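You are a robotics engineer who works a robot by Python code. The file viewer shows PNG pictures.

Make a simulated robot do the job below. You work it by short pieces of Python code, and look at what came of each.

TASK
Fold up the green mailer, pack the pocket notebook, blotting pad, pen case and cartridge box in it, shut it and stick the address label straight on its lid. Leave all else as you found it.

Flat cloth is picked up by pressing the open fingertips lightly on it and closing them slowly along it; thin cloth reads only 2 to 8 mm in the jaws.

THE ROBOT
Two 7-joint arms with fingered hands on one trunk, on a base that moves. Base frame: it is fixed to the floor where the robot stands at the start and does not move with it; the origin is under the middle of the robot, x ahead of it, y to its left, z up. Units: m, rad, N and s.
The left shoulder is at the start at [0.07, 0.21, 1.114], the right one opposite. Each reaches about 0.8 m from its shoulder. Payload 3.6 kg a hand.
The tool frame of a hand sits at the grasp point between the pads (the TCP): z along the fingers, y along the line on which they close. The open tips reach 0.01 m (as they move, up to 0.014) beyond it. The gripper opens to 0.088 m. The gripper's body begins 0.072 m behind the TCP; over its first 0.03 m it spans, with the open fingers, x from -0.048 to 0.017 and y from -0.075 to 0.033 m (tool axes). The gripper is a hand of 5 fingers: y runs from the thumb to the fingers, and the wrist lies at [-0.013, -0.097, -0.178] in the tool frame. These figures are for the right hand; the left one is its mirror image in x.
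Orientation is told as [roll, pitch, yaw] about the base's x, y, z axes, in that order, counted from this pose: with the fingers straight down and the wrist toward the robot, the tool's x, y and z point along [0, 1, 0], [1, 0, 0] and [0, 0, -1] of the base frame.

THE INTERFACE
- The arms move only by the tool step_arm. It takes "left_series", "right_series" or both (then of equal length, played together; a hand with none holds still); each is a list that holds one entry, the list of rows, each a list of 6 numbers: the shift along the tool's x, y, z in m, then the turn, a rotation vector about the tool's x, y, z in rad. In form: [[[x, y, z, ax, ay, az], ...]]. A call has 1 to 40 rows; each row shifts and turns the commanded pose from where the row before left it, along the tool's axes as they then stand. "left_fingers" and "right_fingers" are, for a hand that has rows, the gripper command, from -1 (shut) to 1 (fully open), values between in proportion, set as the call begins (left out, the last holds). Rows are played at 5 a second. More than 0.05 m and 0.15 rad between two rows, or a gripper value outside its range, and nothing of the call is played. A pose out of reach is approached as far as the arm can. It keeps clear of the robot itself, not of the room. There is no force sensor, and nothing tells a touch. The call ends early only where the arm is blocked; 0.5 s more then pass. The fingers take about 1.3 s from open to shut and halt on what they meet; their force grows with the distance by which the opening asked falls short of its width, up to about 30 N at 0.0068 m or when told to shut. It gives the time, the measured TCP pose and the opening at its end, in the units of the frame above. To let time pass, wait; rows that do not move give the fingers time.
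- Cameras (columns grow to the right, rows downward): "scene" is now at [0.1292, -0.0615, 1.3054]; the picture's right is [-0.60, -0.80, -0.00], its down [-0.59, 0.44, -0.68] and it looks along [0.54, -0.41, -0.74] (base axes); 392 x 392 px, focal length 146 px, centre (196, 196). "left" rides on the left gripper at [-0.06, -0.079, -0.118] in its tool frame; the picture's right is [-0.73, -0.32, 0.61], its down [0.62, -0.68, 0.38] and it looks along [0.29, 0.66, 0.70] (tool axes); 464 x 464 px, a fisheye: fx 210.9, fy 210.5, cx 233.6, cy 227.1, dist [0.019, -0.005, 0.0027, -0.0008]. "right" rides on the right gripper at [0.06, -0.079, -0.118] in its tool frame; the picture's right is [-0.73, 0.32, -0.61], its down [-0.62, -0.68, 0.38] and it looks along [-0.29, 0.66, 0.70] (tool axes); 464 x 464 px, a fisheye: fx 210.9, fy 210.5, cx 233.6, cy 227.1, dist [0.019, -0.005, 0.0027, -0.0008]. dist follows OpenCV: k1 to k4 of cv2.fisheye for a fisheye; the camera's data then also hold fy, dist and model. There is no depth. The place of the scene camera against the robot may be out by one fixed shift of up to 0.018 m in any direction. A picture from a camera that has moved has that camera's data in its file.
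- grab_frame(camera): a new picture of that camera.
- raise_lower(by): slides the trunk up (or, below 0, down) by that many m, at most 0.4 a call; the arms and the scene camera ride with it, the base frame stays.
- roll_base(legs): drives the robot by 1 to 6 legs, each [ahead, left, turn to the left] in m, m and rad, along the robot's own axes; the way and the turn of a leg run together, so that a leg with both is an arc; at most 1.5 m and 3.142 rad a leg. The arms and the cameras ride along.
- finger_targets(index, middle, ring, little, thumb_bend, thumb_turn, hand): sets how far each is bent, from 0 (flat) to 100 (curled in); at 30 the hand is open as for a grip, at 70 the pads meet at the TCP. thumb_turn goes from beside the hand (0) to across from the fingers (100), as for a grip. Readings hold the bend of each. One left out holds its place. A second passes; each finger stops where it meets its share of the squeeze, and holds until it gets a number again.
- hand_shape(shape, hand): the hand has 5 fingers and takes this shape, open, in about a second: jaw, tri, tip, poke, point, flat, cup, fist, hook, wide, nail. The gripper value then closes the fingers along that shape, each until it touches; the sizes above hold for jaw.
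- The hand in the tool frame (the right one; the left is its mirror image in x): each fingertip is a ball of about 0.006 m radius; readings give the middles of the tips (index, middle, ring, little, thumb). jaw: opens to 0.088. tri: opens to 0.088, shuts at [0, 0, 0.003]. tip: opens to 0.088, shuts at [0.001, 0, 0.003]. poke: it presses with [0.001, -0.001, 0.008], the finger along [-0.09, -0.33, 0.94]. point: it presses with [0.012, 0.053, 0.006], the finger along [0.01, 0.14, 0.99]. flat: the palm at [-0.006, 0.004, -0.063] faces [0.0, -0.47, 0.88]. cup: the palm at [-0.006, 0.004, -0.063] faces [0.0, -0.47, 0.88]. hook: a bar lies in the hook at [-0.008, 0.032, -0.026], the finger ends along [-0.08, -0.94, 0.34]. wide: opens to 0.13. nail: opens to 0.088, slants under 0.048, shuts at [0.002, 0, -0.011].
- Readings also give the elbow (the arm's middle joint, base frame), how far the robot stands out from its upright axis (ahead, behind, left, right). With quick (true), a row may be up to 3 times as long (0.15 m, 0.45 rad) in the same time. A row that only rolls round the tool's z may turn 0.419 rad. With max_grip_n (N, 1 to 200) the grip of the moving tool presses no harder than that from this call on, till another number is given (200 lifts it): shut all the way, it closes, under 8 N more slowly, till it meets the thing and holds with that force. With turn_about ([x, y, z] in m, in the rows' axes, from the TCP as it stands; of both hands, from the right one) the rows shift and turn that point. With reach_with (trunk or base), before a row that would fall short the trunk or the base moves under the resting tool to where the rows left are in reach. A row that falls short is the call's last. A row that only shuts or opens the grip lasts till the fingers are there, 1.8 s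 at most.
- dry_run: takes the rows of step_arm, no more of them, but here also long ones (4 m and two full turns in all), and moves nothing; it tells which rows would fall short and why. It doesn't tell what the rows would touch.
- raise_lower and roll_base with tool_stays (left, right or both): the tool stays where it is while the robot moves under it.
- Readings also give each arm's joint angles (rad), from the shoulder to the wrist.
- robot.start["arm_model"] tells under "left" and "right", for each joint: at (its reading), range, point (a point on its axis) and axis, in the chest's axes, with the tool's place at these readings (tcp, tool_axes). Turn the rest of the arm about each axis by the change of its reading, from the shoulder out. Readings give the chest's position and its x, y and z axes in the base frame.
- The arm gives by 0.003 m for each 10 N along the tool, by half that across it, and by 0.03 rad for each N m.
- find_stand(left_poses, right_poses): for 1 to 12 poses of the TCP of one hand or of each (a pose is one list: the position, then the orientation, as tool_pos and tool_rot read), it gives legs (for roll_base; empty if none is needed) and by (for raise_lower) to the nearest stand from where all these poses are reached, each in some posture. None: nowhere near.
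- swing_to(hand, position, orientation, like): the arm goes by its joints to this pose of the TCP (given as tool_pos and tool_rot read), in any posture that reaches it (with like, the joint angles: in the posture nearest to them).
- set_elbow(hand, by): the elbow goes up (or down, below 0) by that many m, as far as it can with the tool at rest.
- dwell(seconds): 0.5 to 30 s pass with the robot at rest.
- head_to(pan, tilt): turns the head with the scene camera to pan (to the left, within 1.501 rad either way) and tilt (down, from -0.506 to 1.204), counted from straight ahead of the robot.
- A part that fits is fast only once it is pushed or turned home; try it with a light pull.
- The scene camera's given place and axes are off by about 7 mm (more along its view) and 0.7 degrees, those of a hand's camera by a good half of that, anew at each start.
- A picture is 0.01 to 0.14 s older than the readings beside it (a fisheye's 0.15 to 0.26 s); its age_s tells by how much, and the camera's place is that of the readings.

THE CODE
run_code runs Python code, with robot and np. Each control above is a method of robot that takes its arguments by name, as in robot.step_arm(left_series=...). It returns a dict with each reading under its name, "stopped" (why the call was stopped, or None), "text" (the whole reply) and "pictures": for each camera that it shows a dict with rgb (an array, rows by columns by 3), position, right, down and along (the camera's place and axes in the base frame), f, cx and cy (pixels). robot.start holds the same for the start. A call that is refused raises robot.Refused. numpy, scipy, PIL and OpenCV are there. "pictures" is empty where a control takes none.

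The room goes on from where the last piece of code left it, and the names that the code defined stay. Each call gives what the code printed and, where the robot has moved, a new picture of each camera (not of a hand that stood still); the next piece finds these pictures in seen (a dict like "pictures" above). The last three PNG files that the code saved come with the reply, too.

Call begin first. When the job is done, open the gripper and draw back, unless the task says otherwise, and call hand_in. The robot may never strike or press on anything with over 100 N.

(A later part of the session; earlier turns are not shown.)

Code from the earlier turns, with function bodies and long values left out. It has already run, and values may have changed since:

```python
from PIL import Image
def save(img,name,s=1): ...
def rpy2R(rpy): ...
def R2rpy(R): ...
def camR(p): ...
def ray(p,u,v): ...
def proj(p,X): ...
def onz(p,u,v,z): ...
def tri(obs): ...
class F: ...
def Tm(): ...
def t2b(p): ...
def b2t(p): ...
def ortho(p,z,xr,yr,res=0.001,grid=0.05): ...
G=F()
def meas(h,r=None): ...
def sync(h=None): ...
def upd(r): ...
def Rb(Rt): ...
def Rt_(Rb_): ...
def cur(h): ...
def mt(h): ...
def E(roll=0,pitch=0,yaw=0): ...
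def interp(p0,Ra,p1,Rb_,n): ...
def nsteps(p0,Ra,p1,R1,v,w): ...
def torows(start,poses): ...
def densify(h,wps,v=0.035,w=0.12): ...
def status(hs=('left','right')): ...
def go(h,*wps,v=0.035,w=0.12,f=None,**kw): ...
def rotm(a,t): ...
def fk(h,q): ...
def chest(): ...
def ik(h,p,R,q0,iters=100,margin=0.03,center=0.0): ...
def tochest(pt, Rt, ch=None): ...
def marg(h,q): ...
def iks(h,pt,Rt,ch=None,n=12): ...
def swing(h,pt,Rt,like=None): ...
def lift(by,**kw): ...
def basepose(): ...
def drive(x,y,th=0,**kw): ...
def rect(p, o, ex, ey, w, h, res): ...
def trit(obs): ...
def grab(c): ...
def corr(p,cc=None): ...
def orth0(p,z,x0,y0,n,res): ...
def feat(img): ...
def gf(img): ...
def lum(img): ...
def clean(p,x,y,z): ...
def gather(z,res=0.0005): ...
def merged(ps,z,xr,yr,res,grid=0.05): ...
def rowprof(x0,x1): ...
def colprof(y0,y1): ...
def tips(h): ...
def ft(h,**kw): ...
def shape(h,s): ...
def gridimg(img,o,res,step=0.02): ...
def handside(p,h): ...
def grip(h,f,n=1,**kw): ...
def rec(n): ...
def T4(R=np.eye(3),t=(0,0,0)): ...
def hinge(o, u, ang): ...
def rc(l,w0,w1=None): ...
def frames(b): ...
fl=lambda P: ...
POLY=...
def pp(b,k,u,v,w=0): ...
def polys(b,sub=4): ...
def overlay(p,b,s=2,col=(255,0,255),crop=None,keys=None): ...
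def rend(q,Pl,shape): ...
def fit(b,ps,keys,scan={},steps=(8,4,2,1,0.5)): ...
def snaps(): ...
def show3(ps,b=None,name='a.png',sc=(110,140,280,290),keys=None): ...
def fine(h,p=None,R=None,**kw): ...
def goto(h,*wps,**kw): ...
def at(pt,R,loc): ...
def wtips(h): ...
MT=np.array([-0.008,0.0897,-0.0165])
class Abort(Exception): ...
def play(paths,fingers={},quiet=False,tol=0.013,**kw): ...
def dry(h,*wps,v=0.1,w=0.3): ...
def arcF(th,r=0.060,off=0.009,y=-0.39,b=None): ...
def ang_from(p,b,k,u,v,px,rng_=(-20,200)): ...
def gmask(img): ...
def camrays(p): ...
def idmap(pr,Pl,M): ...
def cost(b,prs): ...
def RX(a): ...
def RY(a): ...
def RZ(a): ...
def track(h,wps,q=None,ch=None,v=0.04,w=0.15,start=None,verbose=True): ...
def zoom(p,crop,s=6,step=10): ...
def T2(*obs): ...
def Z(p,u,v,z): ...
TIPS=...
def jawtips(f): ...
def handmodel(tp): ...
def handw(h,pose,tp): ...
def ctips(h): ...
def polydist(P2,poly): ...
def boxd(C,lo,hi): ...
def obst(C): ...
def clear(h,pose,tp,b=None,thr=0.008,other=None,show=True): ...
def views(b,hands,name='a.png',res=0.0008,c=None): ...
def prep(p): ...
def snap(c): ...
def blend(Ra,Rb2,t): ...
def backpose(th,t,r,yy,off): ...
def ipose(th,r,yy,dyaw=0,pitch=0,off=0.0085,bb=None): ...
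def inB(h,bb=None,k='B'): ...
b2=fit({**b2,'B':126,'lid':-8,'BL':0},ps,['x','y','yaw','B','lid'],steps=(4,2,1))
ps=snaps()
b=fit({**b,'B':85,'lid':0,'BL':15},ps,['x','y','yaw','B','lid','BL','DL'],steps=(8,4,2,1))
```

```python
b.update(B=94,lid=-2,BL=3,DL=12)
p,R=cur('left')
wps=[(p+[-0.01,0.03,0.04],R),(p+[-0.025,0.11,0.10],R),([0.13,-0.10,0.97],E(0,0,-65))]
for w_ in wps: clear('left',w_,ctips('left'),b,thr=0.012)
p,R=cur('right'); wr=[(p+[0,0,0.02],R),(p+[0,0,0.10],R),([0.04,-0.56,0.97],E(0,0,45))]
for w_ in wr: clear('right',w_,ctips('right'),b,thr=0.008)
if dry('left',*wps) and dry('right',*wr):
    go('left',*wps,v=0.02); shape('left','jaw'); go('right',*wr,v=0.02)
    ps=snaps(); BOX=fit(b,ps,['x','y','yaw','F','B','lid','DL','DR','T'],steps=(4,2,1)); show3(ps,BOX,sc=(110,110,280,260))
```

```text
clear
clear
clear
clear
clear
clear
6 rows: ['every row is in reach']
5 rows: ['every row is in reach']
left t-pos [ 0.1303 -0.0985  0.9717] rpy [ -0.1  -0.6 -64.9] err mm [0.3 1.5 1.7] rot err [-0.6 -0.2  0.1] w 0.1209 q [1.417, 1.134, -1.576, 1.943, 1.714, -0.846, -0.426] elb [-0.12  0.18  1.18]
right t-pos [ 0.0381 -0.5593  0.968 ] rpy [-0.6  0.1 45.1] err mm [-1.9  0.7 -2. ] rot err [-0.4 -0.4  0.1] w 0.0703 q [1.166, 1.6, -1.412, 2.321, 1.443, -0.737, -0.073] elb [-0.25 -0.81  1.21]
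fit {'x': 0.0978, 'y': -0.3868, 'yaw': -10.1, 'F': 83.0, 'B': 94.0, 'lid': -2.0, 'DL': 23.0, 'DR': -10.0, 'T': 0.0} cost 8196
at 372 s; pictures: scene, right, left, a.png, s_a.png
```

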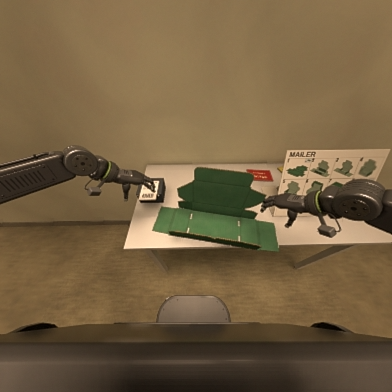

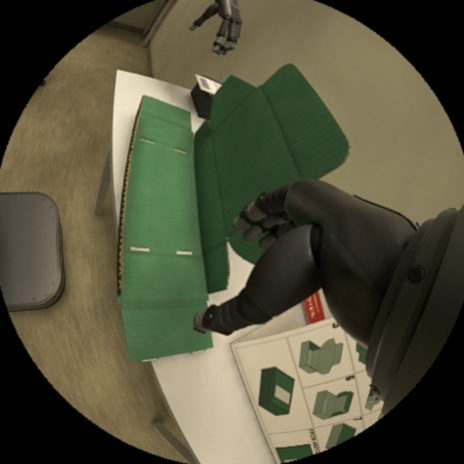

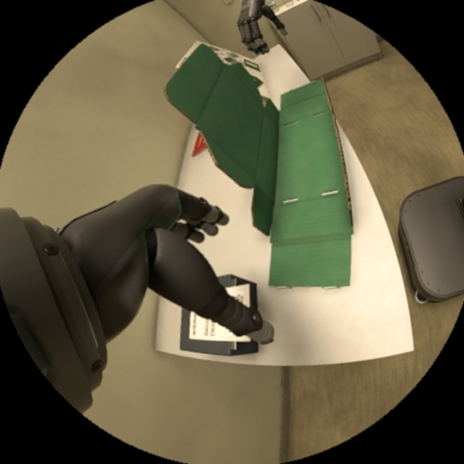

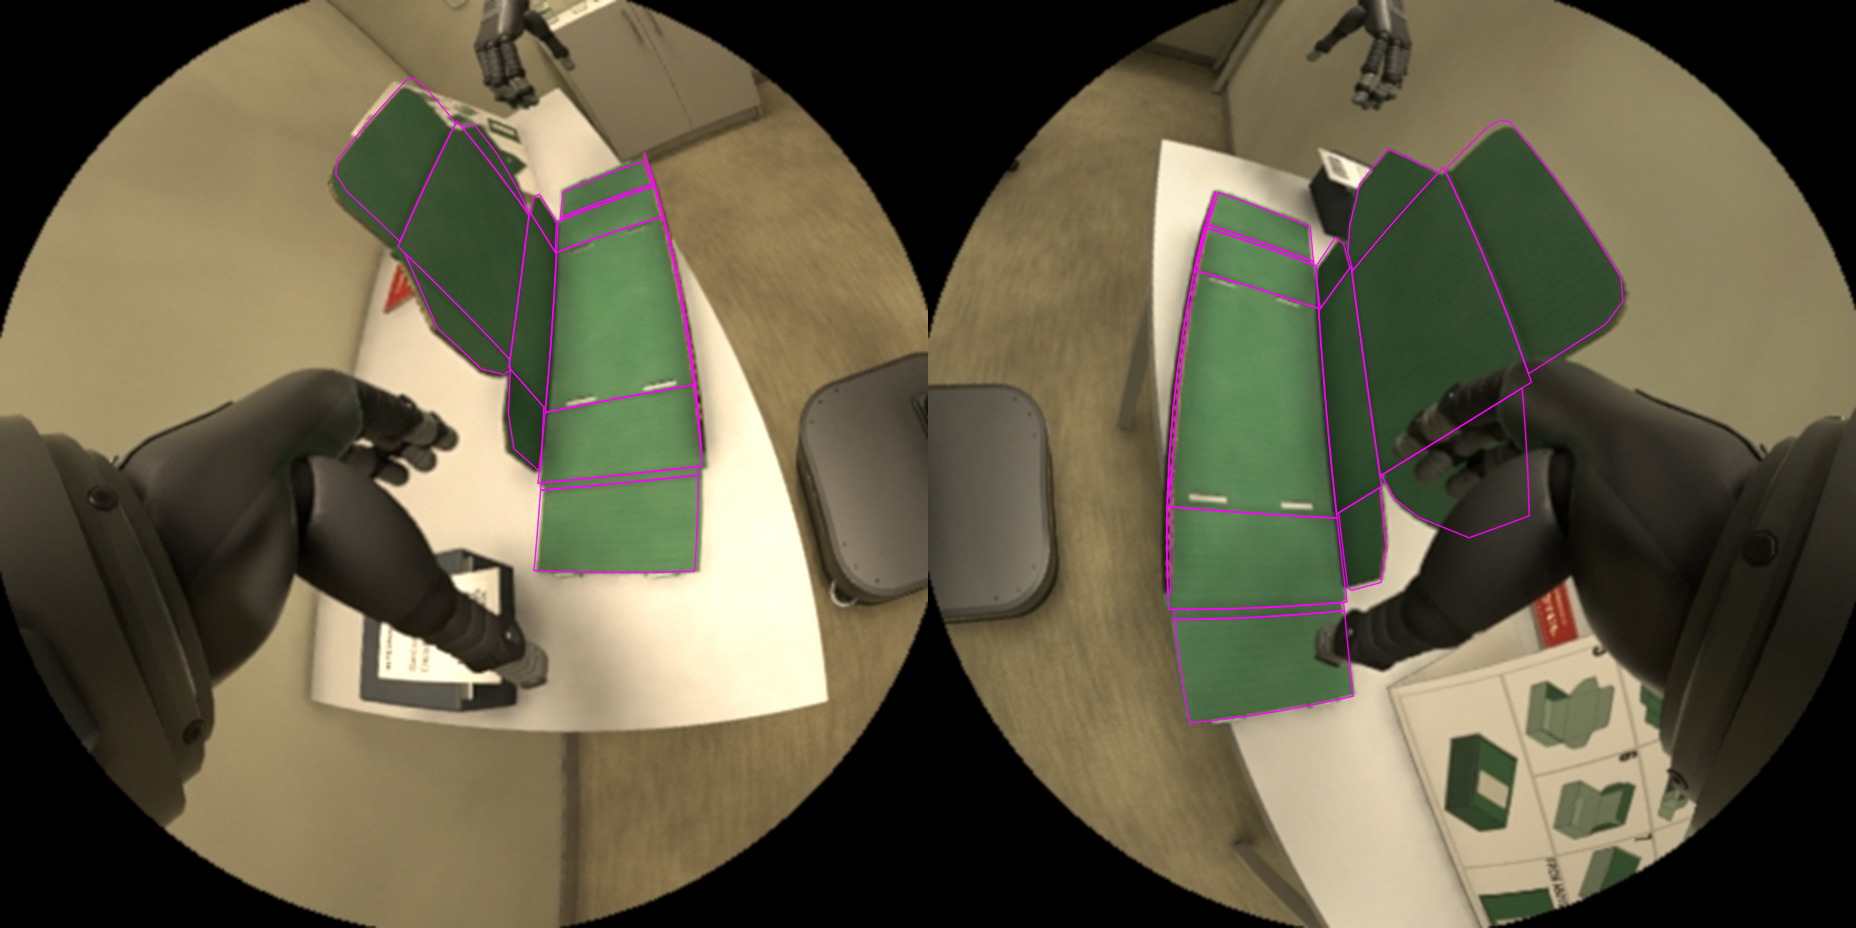

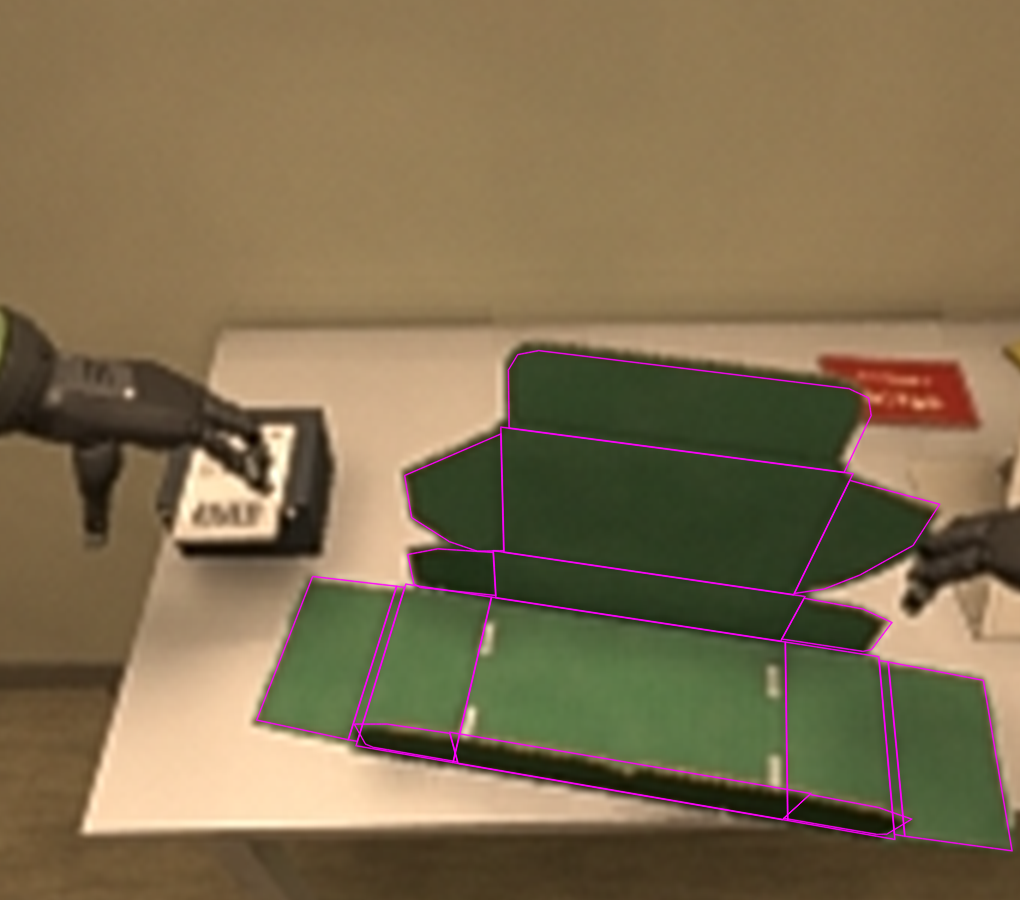

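```python
BOX.update(yaw=-9.6,x=0.0985,y=-0.386,DR=0,DL=20,BL=3,z=0.782)
def bp(x,y,z,b=None):
    b=b or BOX; return (frames(b)['base']@np.array([x,y,z,1]))[:3]
def BE(roll=0,pitch=0,yaw=0,b=None): return RZ((b or BOX)['yaw'])@E(roll,pitch,yaw)
def check(h,wps,tp,b=None,other=None,thr=0.005,v=0.02,w=0.15):
    seen_={}
    for i,po in enumerate(densify(h,wps,v,w)):
        for s in clear(h,po,tp,b or BOX,thr=thr,other=other,show=False):
            k,rest=s.split(': '); d=int(rest.split(',')[0].split()[-1])
            if k not in seen_ or d<seen_[k][0]: seen_[k]=(d,i,rest)
    print(h,'check:',' | '.join('%s@%d: %s'%(k,v[1],v[2]) for k,v in seen_.items()) or 'clear')
def hand(h): return (h,mt(h),ctips(h))
LPIN=BE(8,0,-85); print(LPIN[:,2])
wl=[(bp(-0.015,0.10,0.15),LPIN),(bp(-0.012,0.035,0.10),LPIN),(bp(0.0,0.035,0.025),LPIN)]
check('left',wl,jawtips(0.6),thr=0.008)
shape('right','flat')
RF=BE(0,-28,22)
def arcF(th,r=0.056,off=0.009,y=-0.03): return at(pp({**BOX,'F':th},'F',r,-y,-off),RF,MT)
wr=[at(bp(-0.07,-0.12,0.15),BE(0,-18,40),MT),at(bp(-0.11,-0.04,0.075),RF,MT),arcF(72)]
check('right',wr,TIPS['flat'],thr=0.008)
for t in (100,120): clear('right',arcF(t),TIPS['flat'],{**BOX,'F':t},other=('left',(bp(0,0.035,0.01),LPIN),jawtips(0.6)))
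clear('left',(bp(0,0.035,0.01),LPIN),jawtips(0.6),{**BOX,'F':122})
dry('left',*wl); dry('right',*wr,arcF(120))
```

```text
[ 0.1387 -0.0112 -0.9903]
left check: DL@4: little_tip 4, little 6
right check: clear
F: ring_tip -1, middle_tip -1, ring 6, middle 6
F: ring_tip -1, middle_tip -1, ring 6, middle 7
table: index_tip 2, thumb_tip 3, middle_tip 3 | base: index_tip 0, thumb_tip 1, middle_tip 1, ring_tip 6 | F: thumb 1
4 rows: ['every row is in reach']
6 rows: ['right hand would fall short: row 2, 3, 4, 5 (row 2: joint 4 at its end (1 is at the shoulder); short by 0.063 m and 0.192 rad; another posture of the arm reaches the last pose; with reach_with the robot looks for a place from which the rows are in reach)']
at 373 s; pictures: scene, right
```

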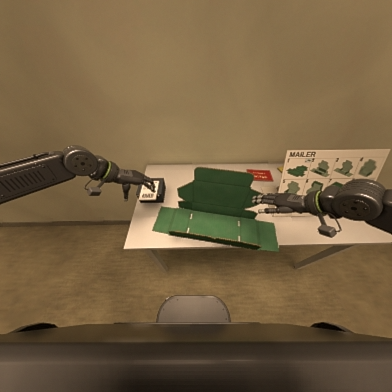

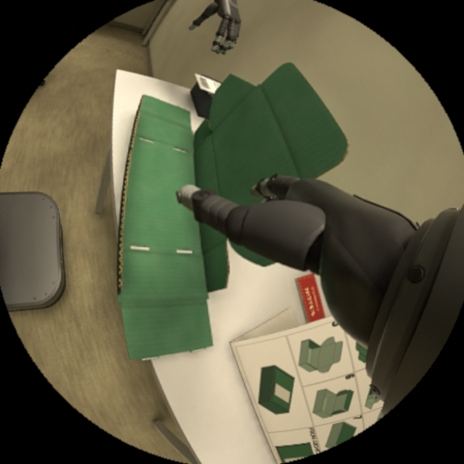

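```python
X,Y,T=basepose()
upd(robot.roll_base(legs=[[-0.10,0,0],[0,-0.06,0],[0,0,-0.09]])); upd(robot.dwell(seconds=0.8)); sync(); print(basepose(),b2t(G.r['chest position'])); status()
ps=snaps(); BOX=fit(BOX,ps,['x','y','yaw','F','B'],steps=(2,1))
LPIN=BE(8,0,-85); RF=BE(0,-28,22)
wl=[(bp(-0.025,0.10,0.15),LPIN),(bp(-0.012,0.035,0.10),LPIN),(bp(0.002,0.035,0.028),LPIN)]
wr=[at(bp(-0.07,-0.12,0.15),BE(0,-18,40),MT),at(bp(-0.11,-0.04,0.075),RF,MT),arcF(72)]
check('left',wl,jawtips(0.6),thr=0.008); check('right',wr,TIPS['flat'],thr=0.008)
print(dry('left',*wl), dry('right',*wr,arcF(120)))
```

```text
(np.float64(-0.4453295259843314), np.float64(-0.34590778147733353), -0.09600000000000003) [-0.4425 -0.3456  1.2096]
left t-pos [ 0.0463 -0.1992  0.9712] rpy [ -0.1  -0.5 -70.2] err mm [0. 0. 0.] rot err [0. 0. 0.] w 0.086 q [1.417, 1.134, -1.576, 1.944, 1.714, -0.845, -0.426] elb [-0.18  0.11  1.18]
right t-pos [-0.0884 -0.65    0.9676] rpy [-0.2  0.1 40. ] err mm [0. 0. 0.] rot err [0. 0. 0.] w 0.0 q [1.166, 1.6, -1.41, 2.318, 1.454, -0.74, -0.079] elb [-0.4  -0.87  1.21]
fit {'x': 0.0973, 'y': -0.3836, 'yaw': -9.6, 'F': 80.0, 'B': 94.0} cost 7838
left check: clear
right check: F@17: middle_tip 7, ring_tip 7
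4 rows: ['every row is in reach']
6 rows: ['every row is in reach']
True True
at 377 s; pictures: scene, right, left
```

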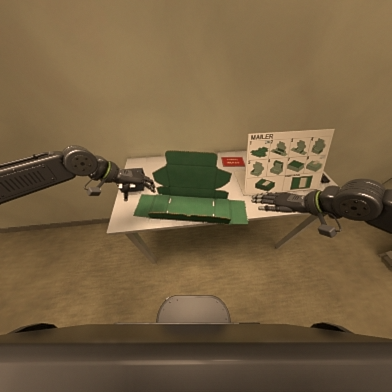

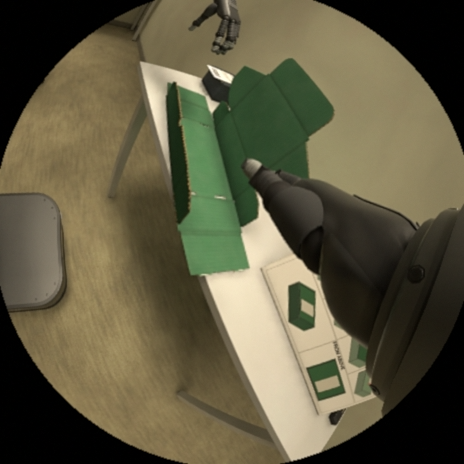

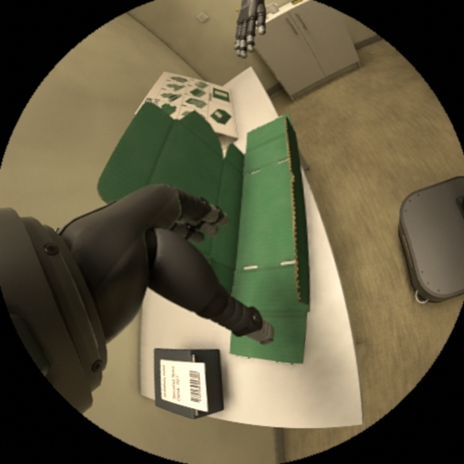

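```python
BOX['y']=-0.385
def pin(h,press=0.0055,z0=0.7935):
    p,R=cur(h); go(h,([p[0],p[1],z0-press],R),v=0.005,quiet=True); m=mt(h)[0]; print(h,'pin: cmd',round(z0-press,4),'meas',m,'tips z',wtips(h)[:,2])
goto('left',*wl,f=0.6,v=0.025); pin('left')
goto('right',*wr,v=0.025)
go('right',*[arcF(t) for t in (80,90,100,110,119)],v=0.006); status(['left'])
psB=snaps(); bB=fit({**BOX,'F':118},psB,['x','y','yaw','F'],steps=(2,1))
upd(robot.dwell(seconds=12))
go('right',*[arcF(t) for t in (105,90,75)],at(bp(-0.125,-0.04,0.07),RF,MT),v=0.008,quiet=True)
ps=snaps(); BOX=fit({**BOX,'F':88},ps,['x','y','yaw','F','B'],steps=(2,1)); show3(ps,BOX,sc=(110,120,280,270))
Image.fromarray(overlay(psB[1],bB,2)).save('b.png')
```

```text
left t-pos [ 0.104  -0.3489  0.8116] rpy [  8.   -0.3 -94.5] err mm [-1.1  0.5  1.6] rot err [-0.3  0.1  0.1] w 0.0705 q [1.133, 0.492, -1.583, 1.276, 1.751, -0.726, -1.056] elb [-0.09 -0.05  1.09]
left pin: cmd 0.788 meas [ 0.104  -0.3482  0.7926] tips z [0.7881 0.7916 0.7963 0.8112 0.7902]
right t-pos [-0.0743 -0.4029  0.7747] rpy [  0.4 -27.9  12. ] err mm [ 1.8  1.4 -1.1] rot err [ 0.3  0.2 -0.2] w 0.0 q [0.312, 0.62, -1.443, 1.991, -0.764, -1.075, 1.511] elb [-0.32 -0.72  0.95]
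right t-pos [-0.0308 -0.4127  0.7795] rpy [  0.2 -28.2  12.3] err mm [0.9 0.5 0.8] rot err [ 0.2 -0.1 -0. ] w 0.0 q [0.4, 0.614, -1.407, 1.929, -0.667, -1.002, 1.497] elb [-0.3  -0.72  0.97]
left t-pos [ 0.1042 -0.3485  0.7928] rpy [  8.   -0.6 -94.5] err mm [-0.9  0.9  4.8] rot err [-0.6  0.   0.1] w 0.0699 q [1.091, 0.469, -1.567, 1.22, 1.759, -0.714, -1.112] elb [-0.1  -0.05  1.07]
fit {'x': 0.0973, 'y': -0.3874, 'yaw': -9.0, 'F': 114.0} cost 11892
fit {'x': 0.0967, 'y': -0.388, 'yaw': -9.3, 'F': 91.0, 'B': 92.0} cost 18807
at 405 s; pictures: scene, right, left, a.png, s_a.png, b.png
```

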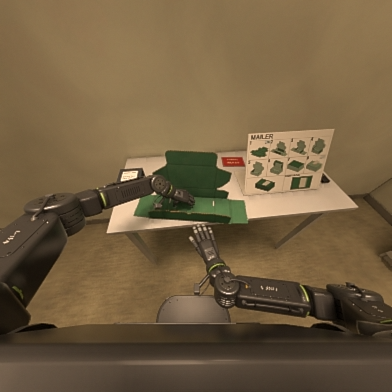

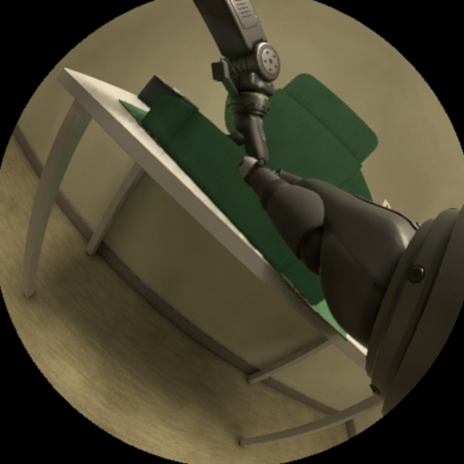

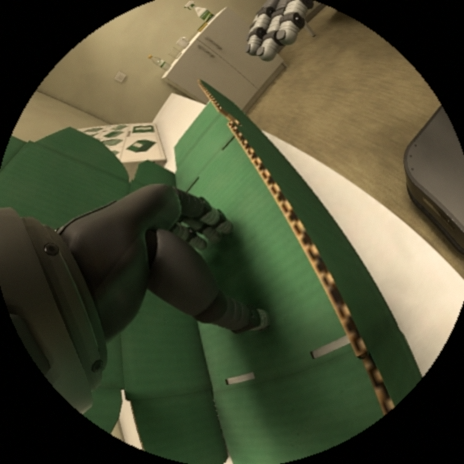

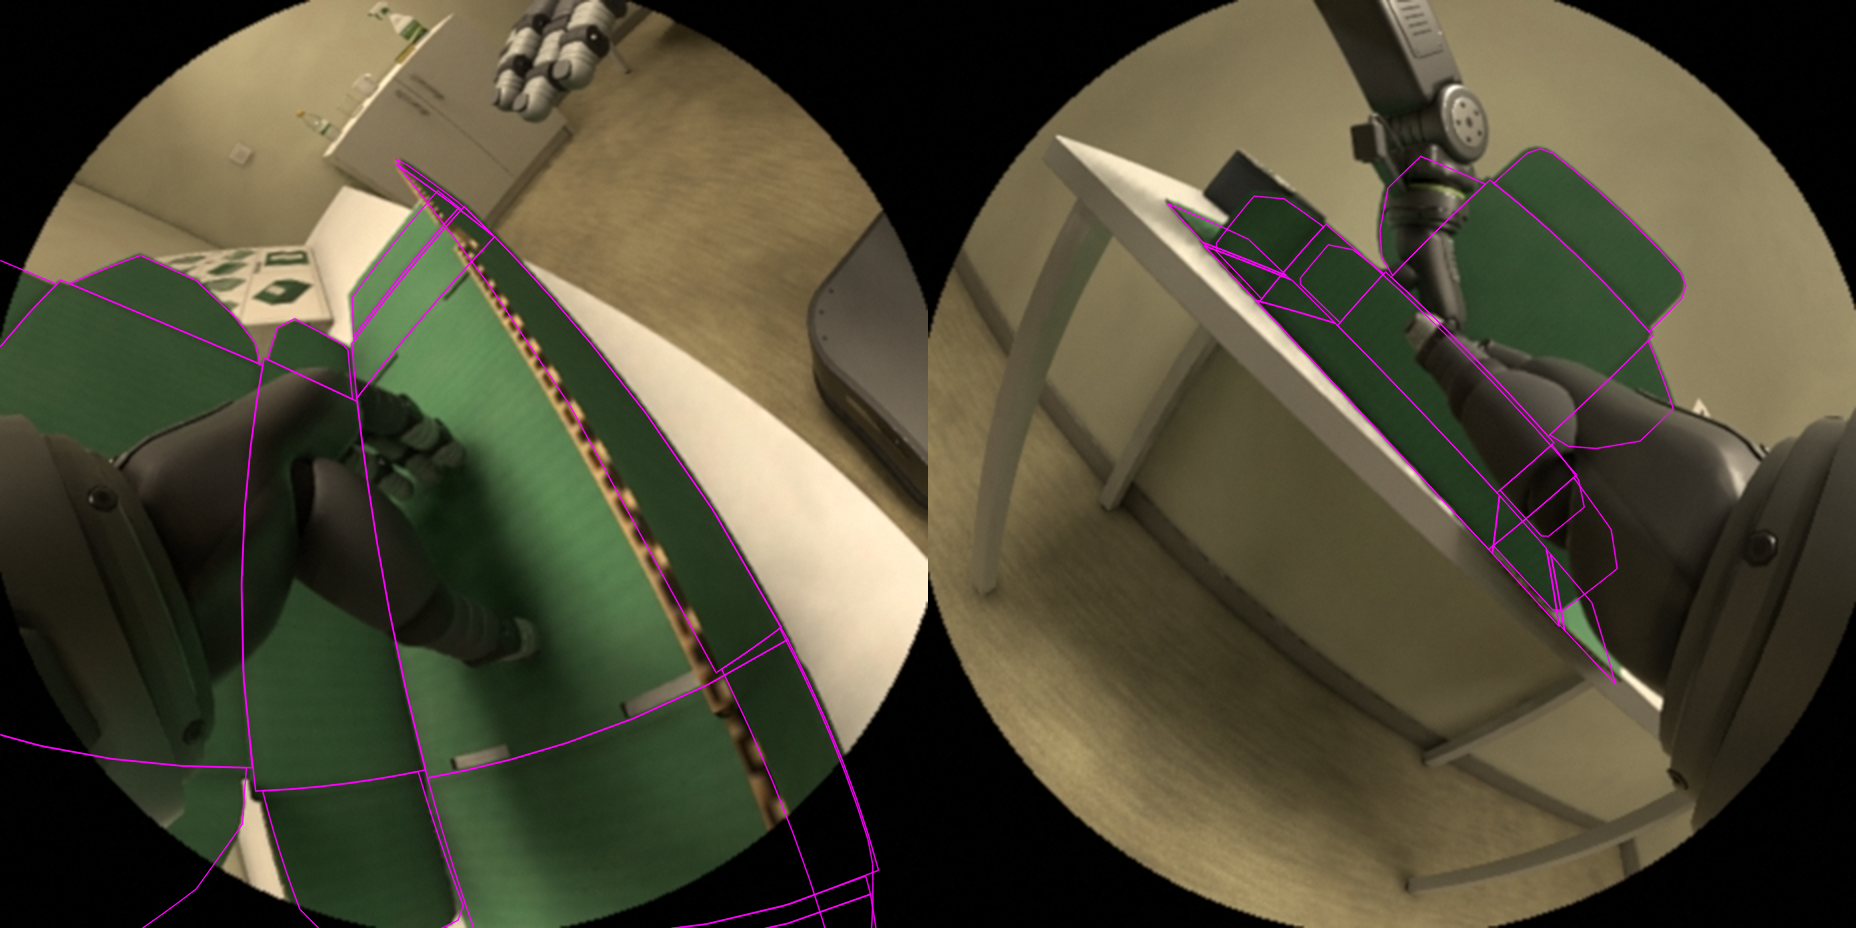

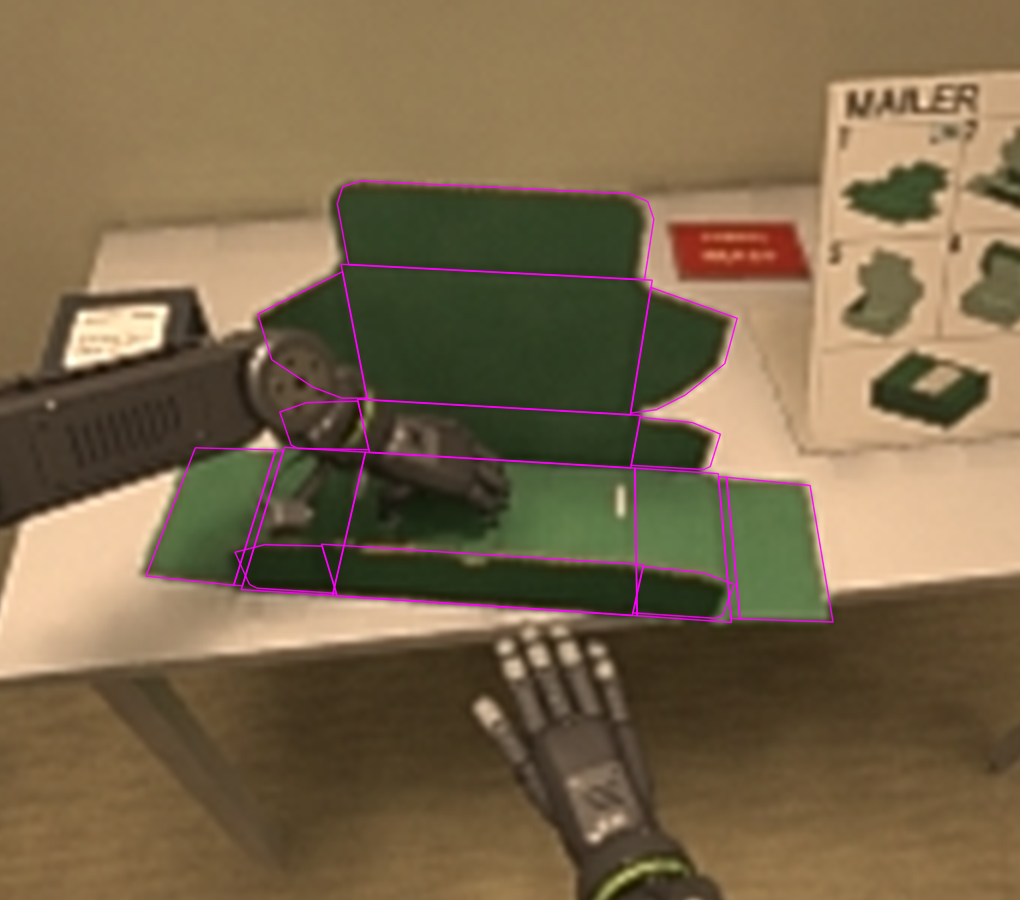

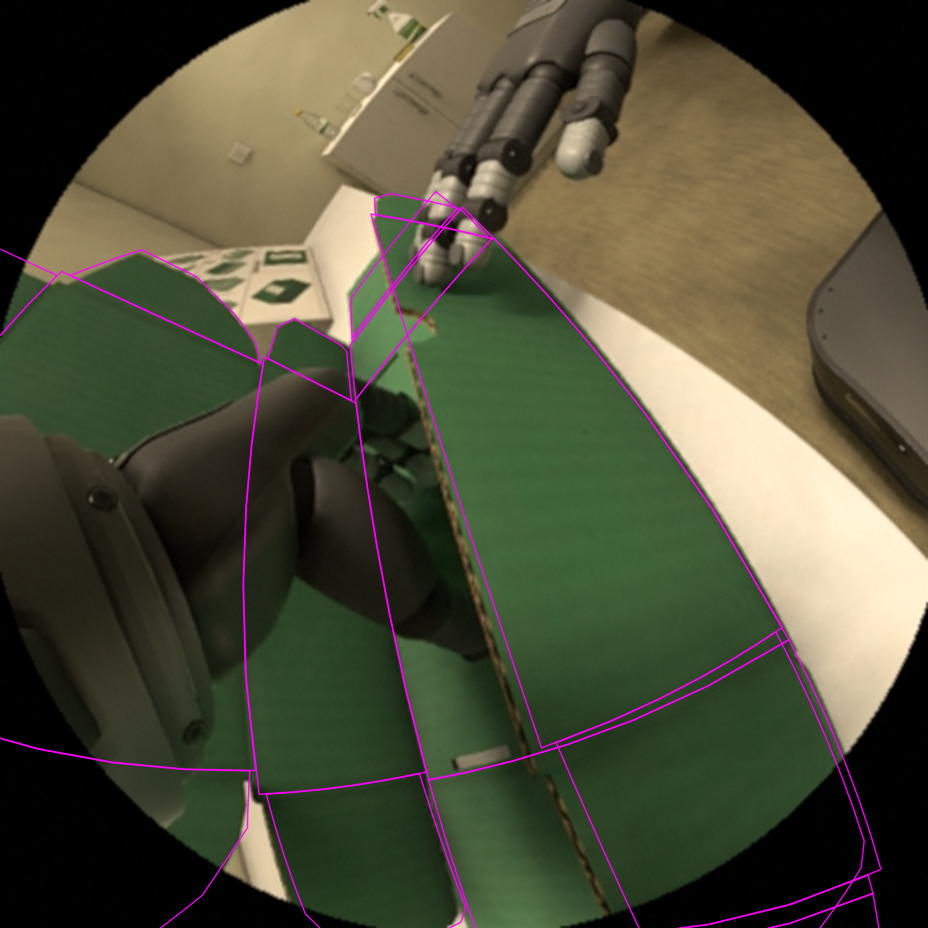

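```python
RB_=BE(0,-14,22)
def lidpush(th,r=0.11,y=-0.07): return at(pp({**BOX,'B':th,'lid':0},'B',r,y,0.009),RB_,MT)
wr=[at(bp(-0.13,-0.08,0.12),RB_,MT),at(bp(0.0,-0.07,0.125),RB_,MT),lidpush(97)]
check('right',wr+[lidpush(68)],TIPS['flat'],other=hand('left'),thr=0.008)
if dry('right',*wr,lidpush(68)):
    go('right',*wr,v=0.02); go('right',lidpush(80),lidpush(68),v=0.008)
    psB=snaps(); bB=fit({**BOX,'B':74,'lid':-8},psB,['B','lid'],steps=(4,2,1))
    upd(robot.dwell(seconds=5))
    go('right',lidpush(85),lidpush(100),at(bp(0.0,-0.09,0.125),RB_,MT),v=0.01)
    ps=snaps(); BOX=fit({**BOX,'B':89},ps,['x','y','yaw','F','B','lid'],steps=(2,1)); show3(ps,BOX,sc=(110,120,280,270))
```

```text
right check: lid@17: index -9, middle -9, ring -7, little 3 | DR@16: little -7, little_tip -6, ring 1
5 rows: ['every row is in reach']
right t-pos [ 0.0542 -0.4741  0.8532] rpy [  0.3 -14.1  12.4] err mm [2.1 1.6 0.8] rot err [ 0.3 -0.  -0.2] w 0.0 q [0.703, 0.719, -1.236, 1.974, 0.14, -1.011, 1.072] elb [-0.24 -0.76  1.03]
right t-pos [ 0.108  -0.485   0.8488] rpy [  0.2 -14.2  12.5] err mm [ 1.4 -0.5 -0.9] rot err [ 0.3 -0.2 -0.2] w 0.0 q [0.794, 0.658, -1.237, 1.763, 0.243, -0.89, 0.995] elb [-0.22 -0.74  1.03]
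fit {'B': 73.0, 'lid': -8.0} cost 29472
right t-pos [ 0.0014 -0.4857  0.8676] rpy [  0.2 -14.2  12.4] err mm [ 2.   1.5 -1.7] rot err [ 0.3 -0.2 -0.2] w 0.0 q [0.634, 0.845, -1.232, 2.192, 0.084, -1.091, 1.126] elb [-0.27 -0.79  1.03]
fit {'x': 0.0967, 'y': -0.3856, 'yaw': -9.3, 'F': 91.0, 'B': 75.0, 'lid': -2.0} cost 21731
at 420 s; pictures: scene, right, a.png, s_a.png
```

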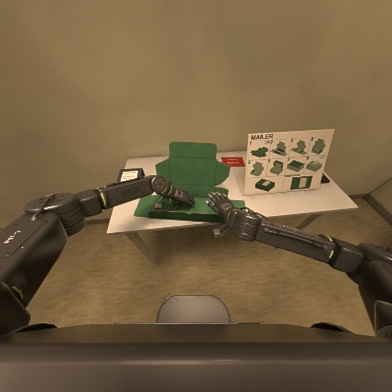

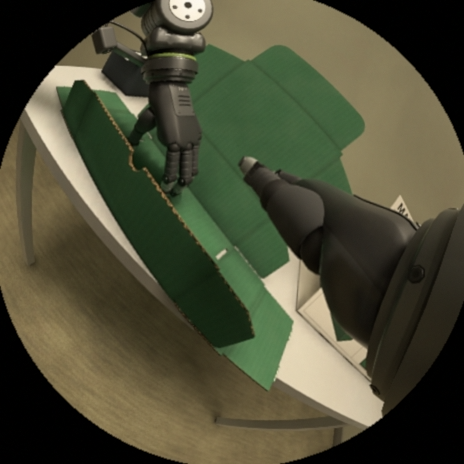

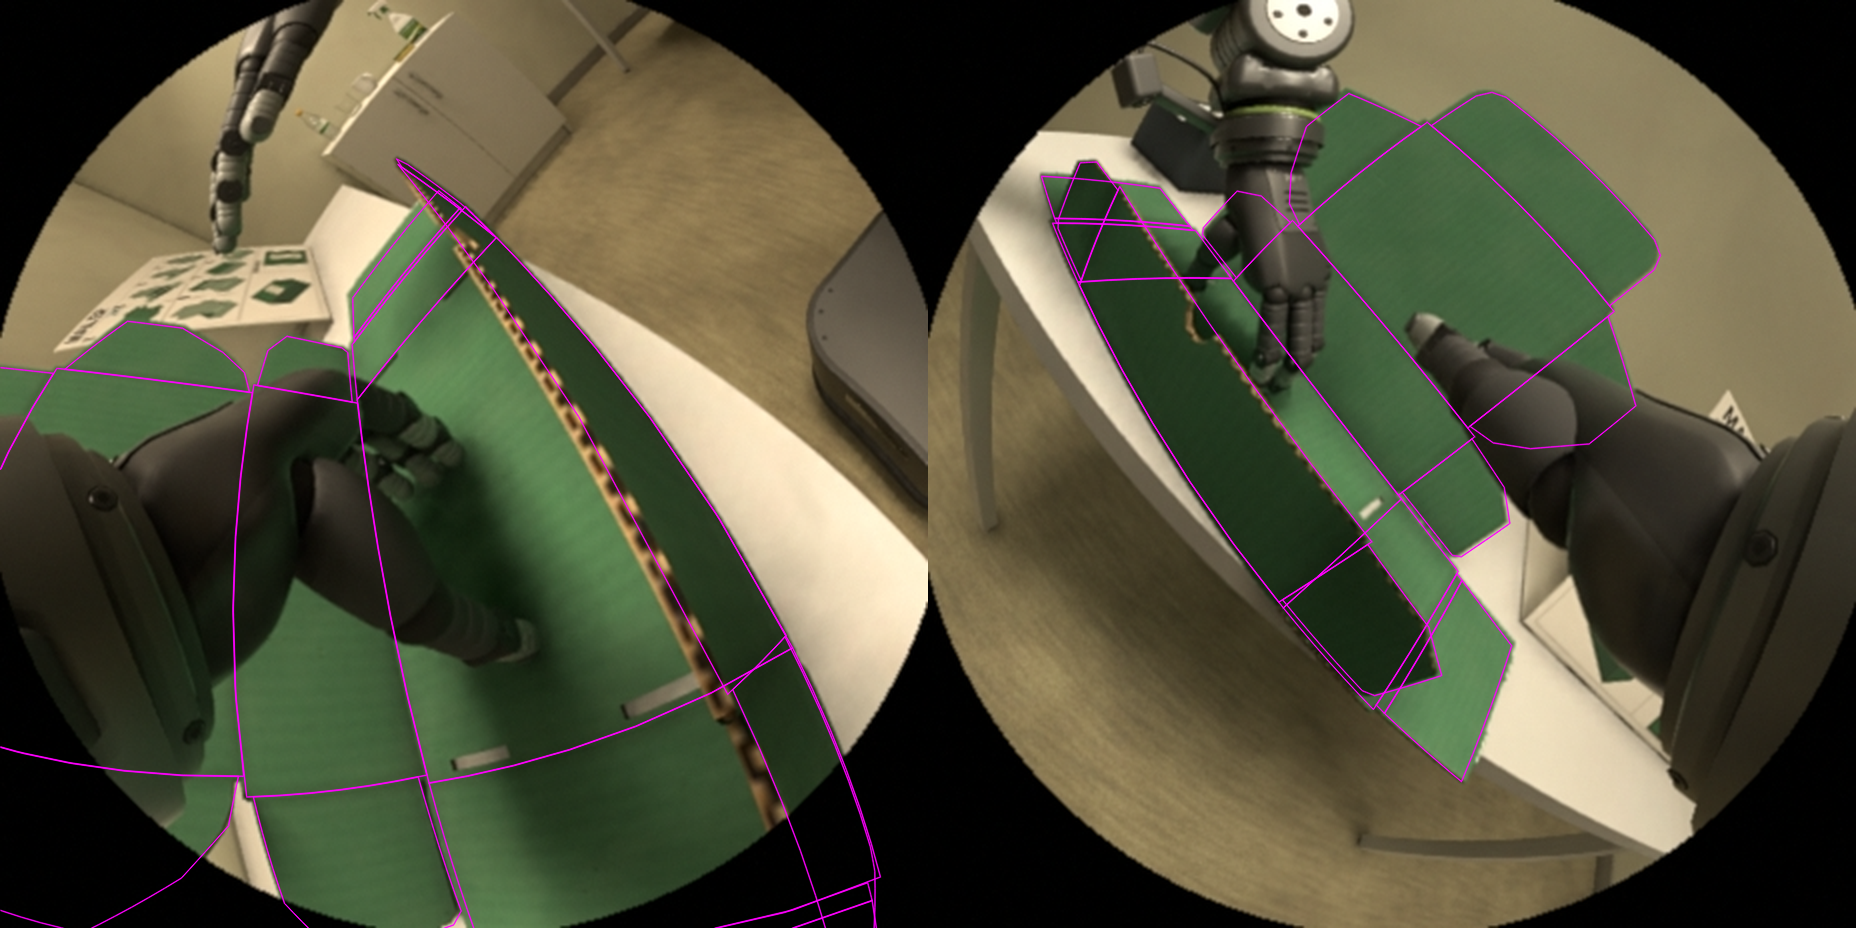

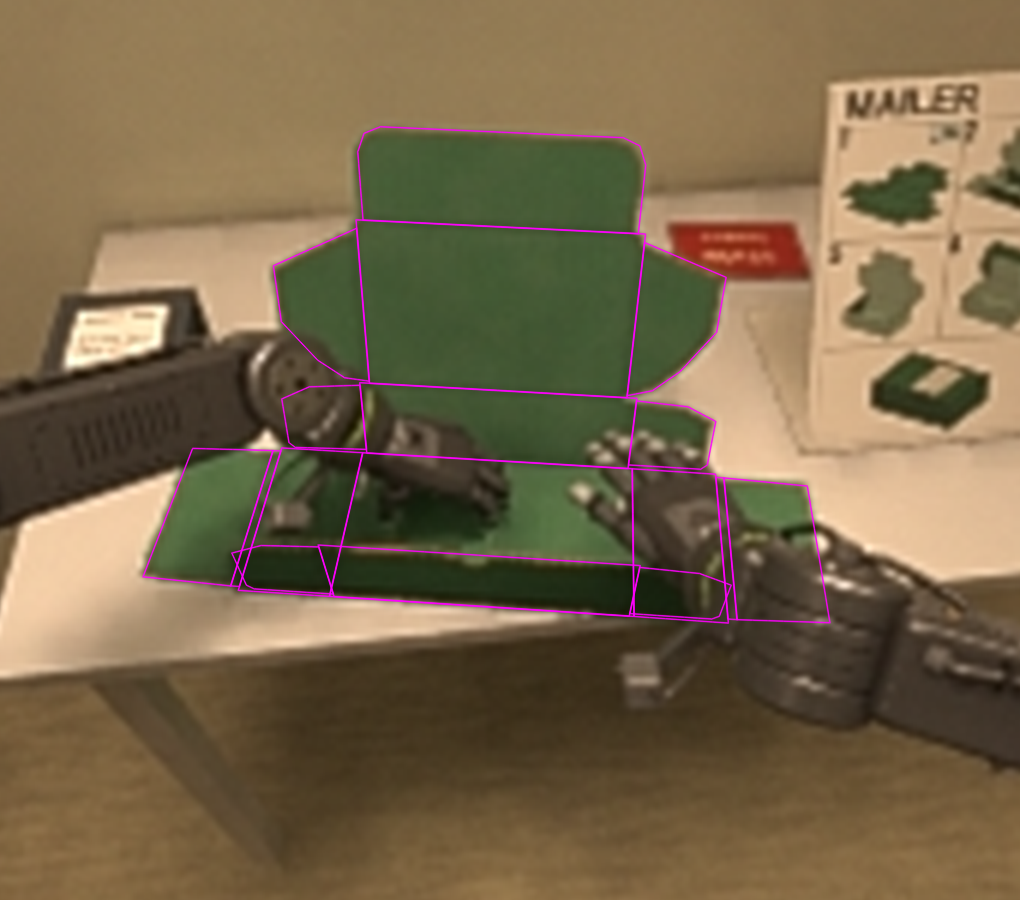

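```python
go('right',at(bp(-0.03,-0.13,0.14),BE(0,0,70),MT),v=0.02,quiet=True)
shape('right','point'); upd(robot.dwell(seconds=0.8)); ft('right',index=0); upd(robot.dwell(seconds=0.6)); print(G.r['right_bend'],tips('right'))
PT=ctips('right'); IR=PT[0].copy()
R1=BE(0,0,100)
wr=[at(bp(-0.045,-0.095,0.11),R1,IR),at(bp(-0.05,-0.095,0.057),R1,IR),at(pp({**BOX,'F':86},'F',0.057,0.095,0.007),R1,IR)]
check('right',wr,PT,other=hand('left'),thr=0.008)
def earpose(k,phi,r=0.05,h=0.03,yaw=None,pitch=0,off=0.0095,b=None,loc=None):
    b=b or BOX; s=1 if POLY[k][1][1]>0 else -1
    return at(pp({**b,k:phi},k,r,s*h,-off),BE(0,pitch,yaw,b),IR if loc is None else loc)
for phi,yw in ((0,25),(30,40),(60,60),(90,80),(115,90)):
    print(phi,end=' '); clear('right',earpose('FR',phi,yaw=yw),PT,{**BOX,'F':87,'FR':phi},other=hand('left'),thr=0.01)
dry('right',*wr,wr[1],wr[0],at(bp(-0.12,-0.17,0.12),BE(0,0,50),IR),at(bp(-0.11,-0.17,0.04),BE(0,0,25),IR),*[earpose('FR',phi,yaw=yw) for phi,yw in ((0,25),(60,60),(115,90))])
```

```text
[0.0, 100.0, 100.0, 100.0, 98.0, 87.0] [[ 0.0103  0.0802 -0.0193]
 [-0.0079 -0.0061 -0.0488]
 [-0.0209 -0.0081 -0.0523]
 [-0.0303 -0.0075 -0.0562]
 [ 0.0147  0.0262 -0.0232]]
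right check: F@7: index_tip -5, index -5 | FR@7: thumb -2, thumb_tip 0, index 1
0 FR: index_tip -2, index 0
30 FR: index_tip -2, index 1
60 FR: index_tip -1, index 2
90 FR: index_tip 0, index 3
115 FR: index_tip 1, index 4
17 rows: ['every row is in reach']
at 426 s; pictures: scene, right
```

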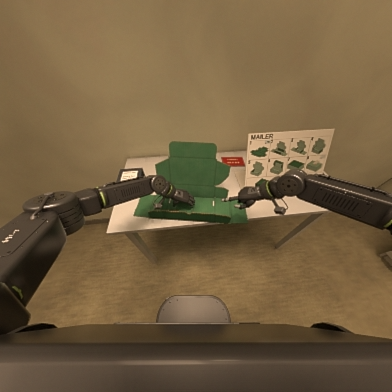

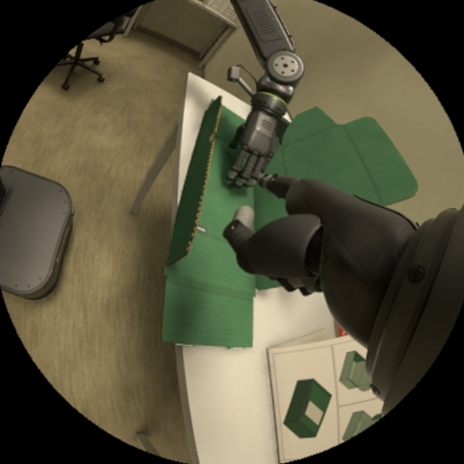

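```python
goto('right',wr[0],v=0.02); go('right',wr[1],v=0.012,quiet=True); go('right',wr[2],v=0.004)
upd(robot.dwell(seconds=1.0))
go('right',wr[1],wr[0],v=0.012,quiet=True)
goto('right',at(bp(-0.12,-0.17,0.12),BE(0,0,50),IR),at(bp(-0.105,-0.168,0.035),BE(0,0,25),IR),v=0.02)
ps=snaps(); BOX=fit({**BOX,'F':87},ps,['x','y','yaw','F'],steps=(2,1)); show3(ps,BOX,sc=(110,120,280,270))
```

```text
right t-pos [ 0.0497 -0.5515  0.8736] rpy [-0.1  0.5 90.8] err mm [1.5 0.6 0.9] rot err [-0.5 -0.1  0.1] w 0.0399 q [1.145, 0.782, -1.417, 1.442, 1.894, -1.091, -1.218] elb [-0.19 -0.78  1.11]
right t-pos [ 0.0244 -0.5461  0.8208] rpy [-0.3  0.5 90.7] err mm [0.4 2.1 0.8] rot err [-0.5 -0.3  0. ] w 0.0399 q [1.051, 0.787, -1.456, 1.461, 1.859, -0.981, -1.251] elb [-0.21 -0.78  1.1 ]
right t-pos [-0.1077 -0.5665  0.7976] rpy [ 0.4 -0.1 15.7] err mm [ 0.8 -0.4 -0.1] rot err [ 0.4  0.1 -0. ] w 0.0399 q [0.635, 1.171, -1.492, 2.262, 0.131, -0.876, 1.185] elb [-0.33 -0.84  1.09]
fit {'x': 0.0967, 'y': -0.3868, 'yaw': -9.3, 'F': 87.0} cost 19034
at 438 s; pictures: scene, right, a.png, s_a.png
```

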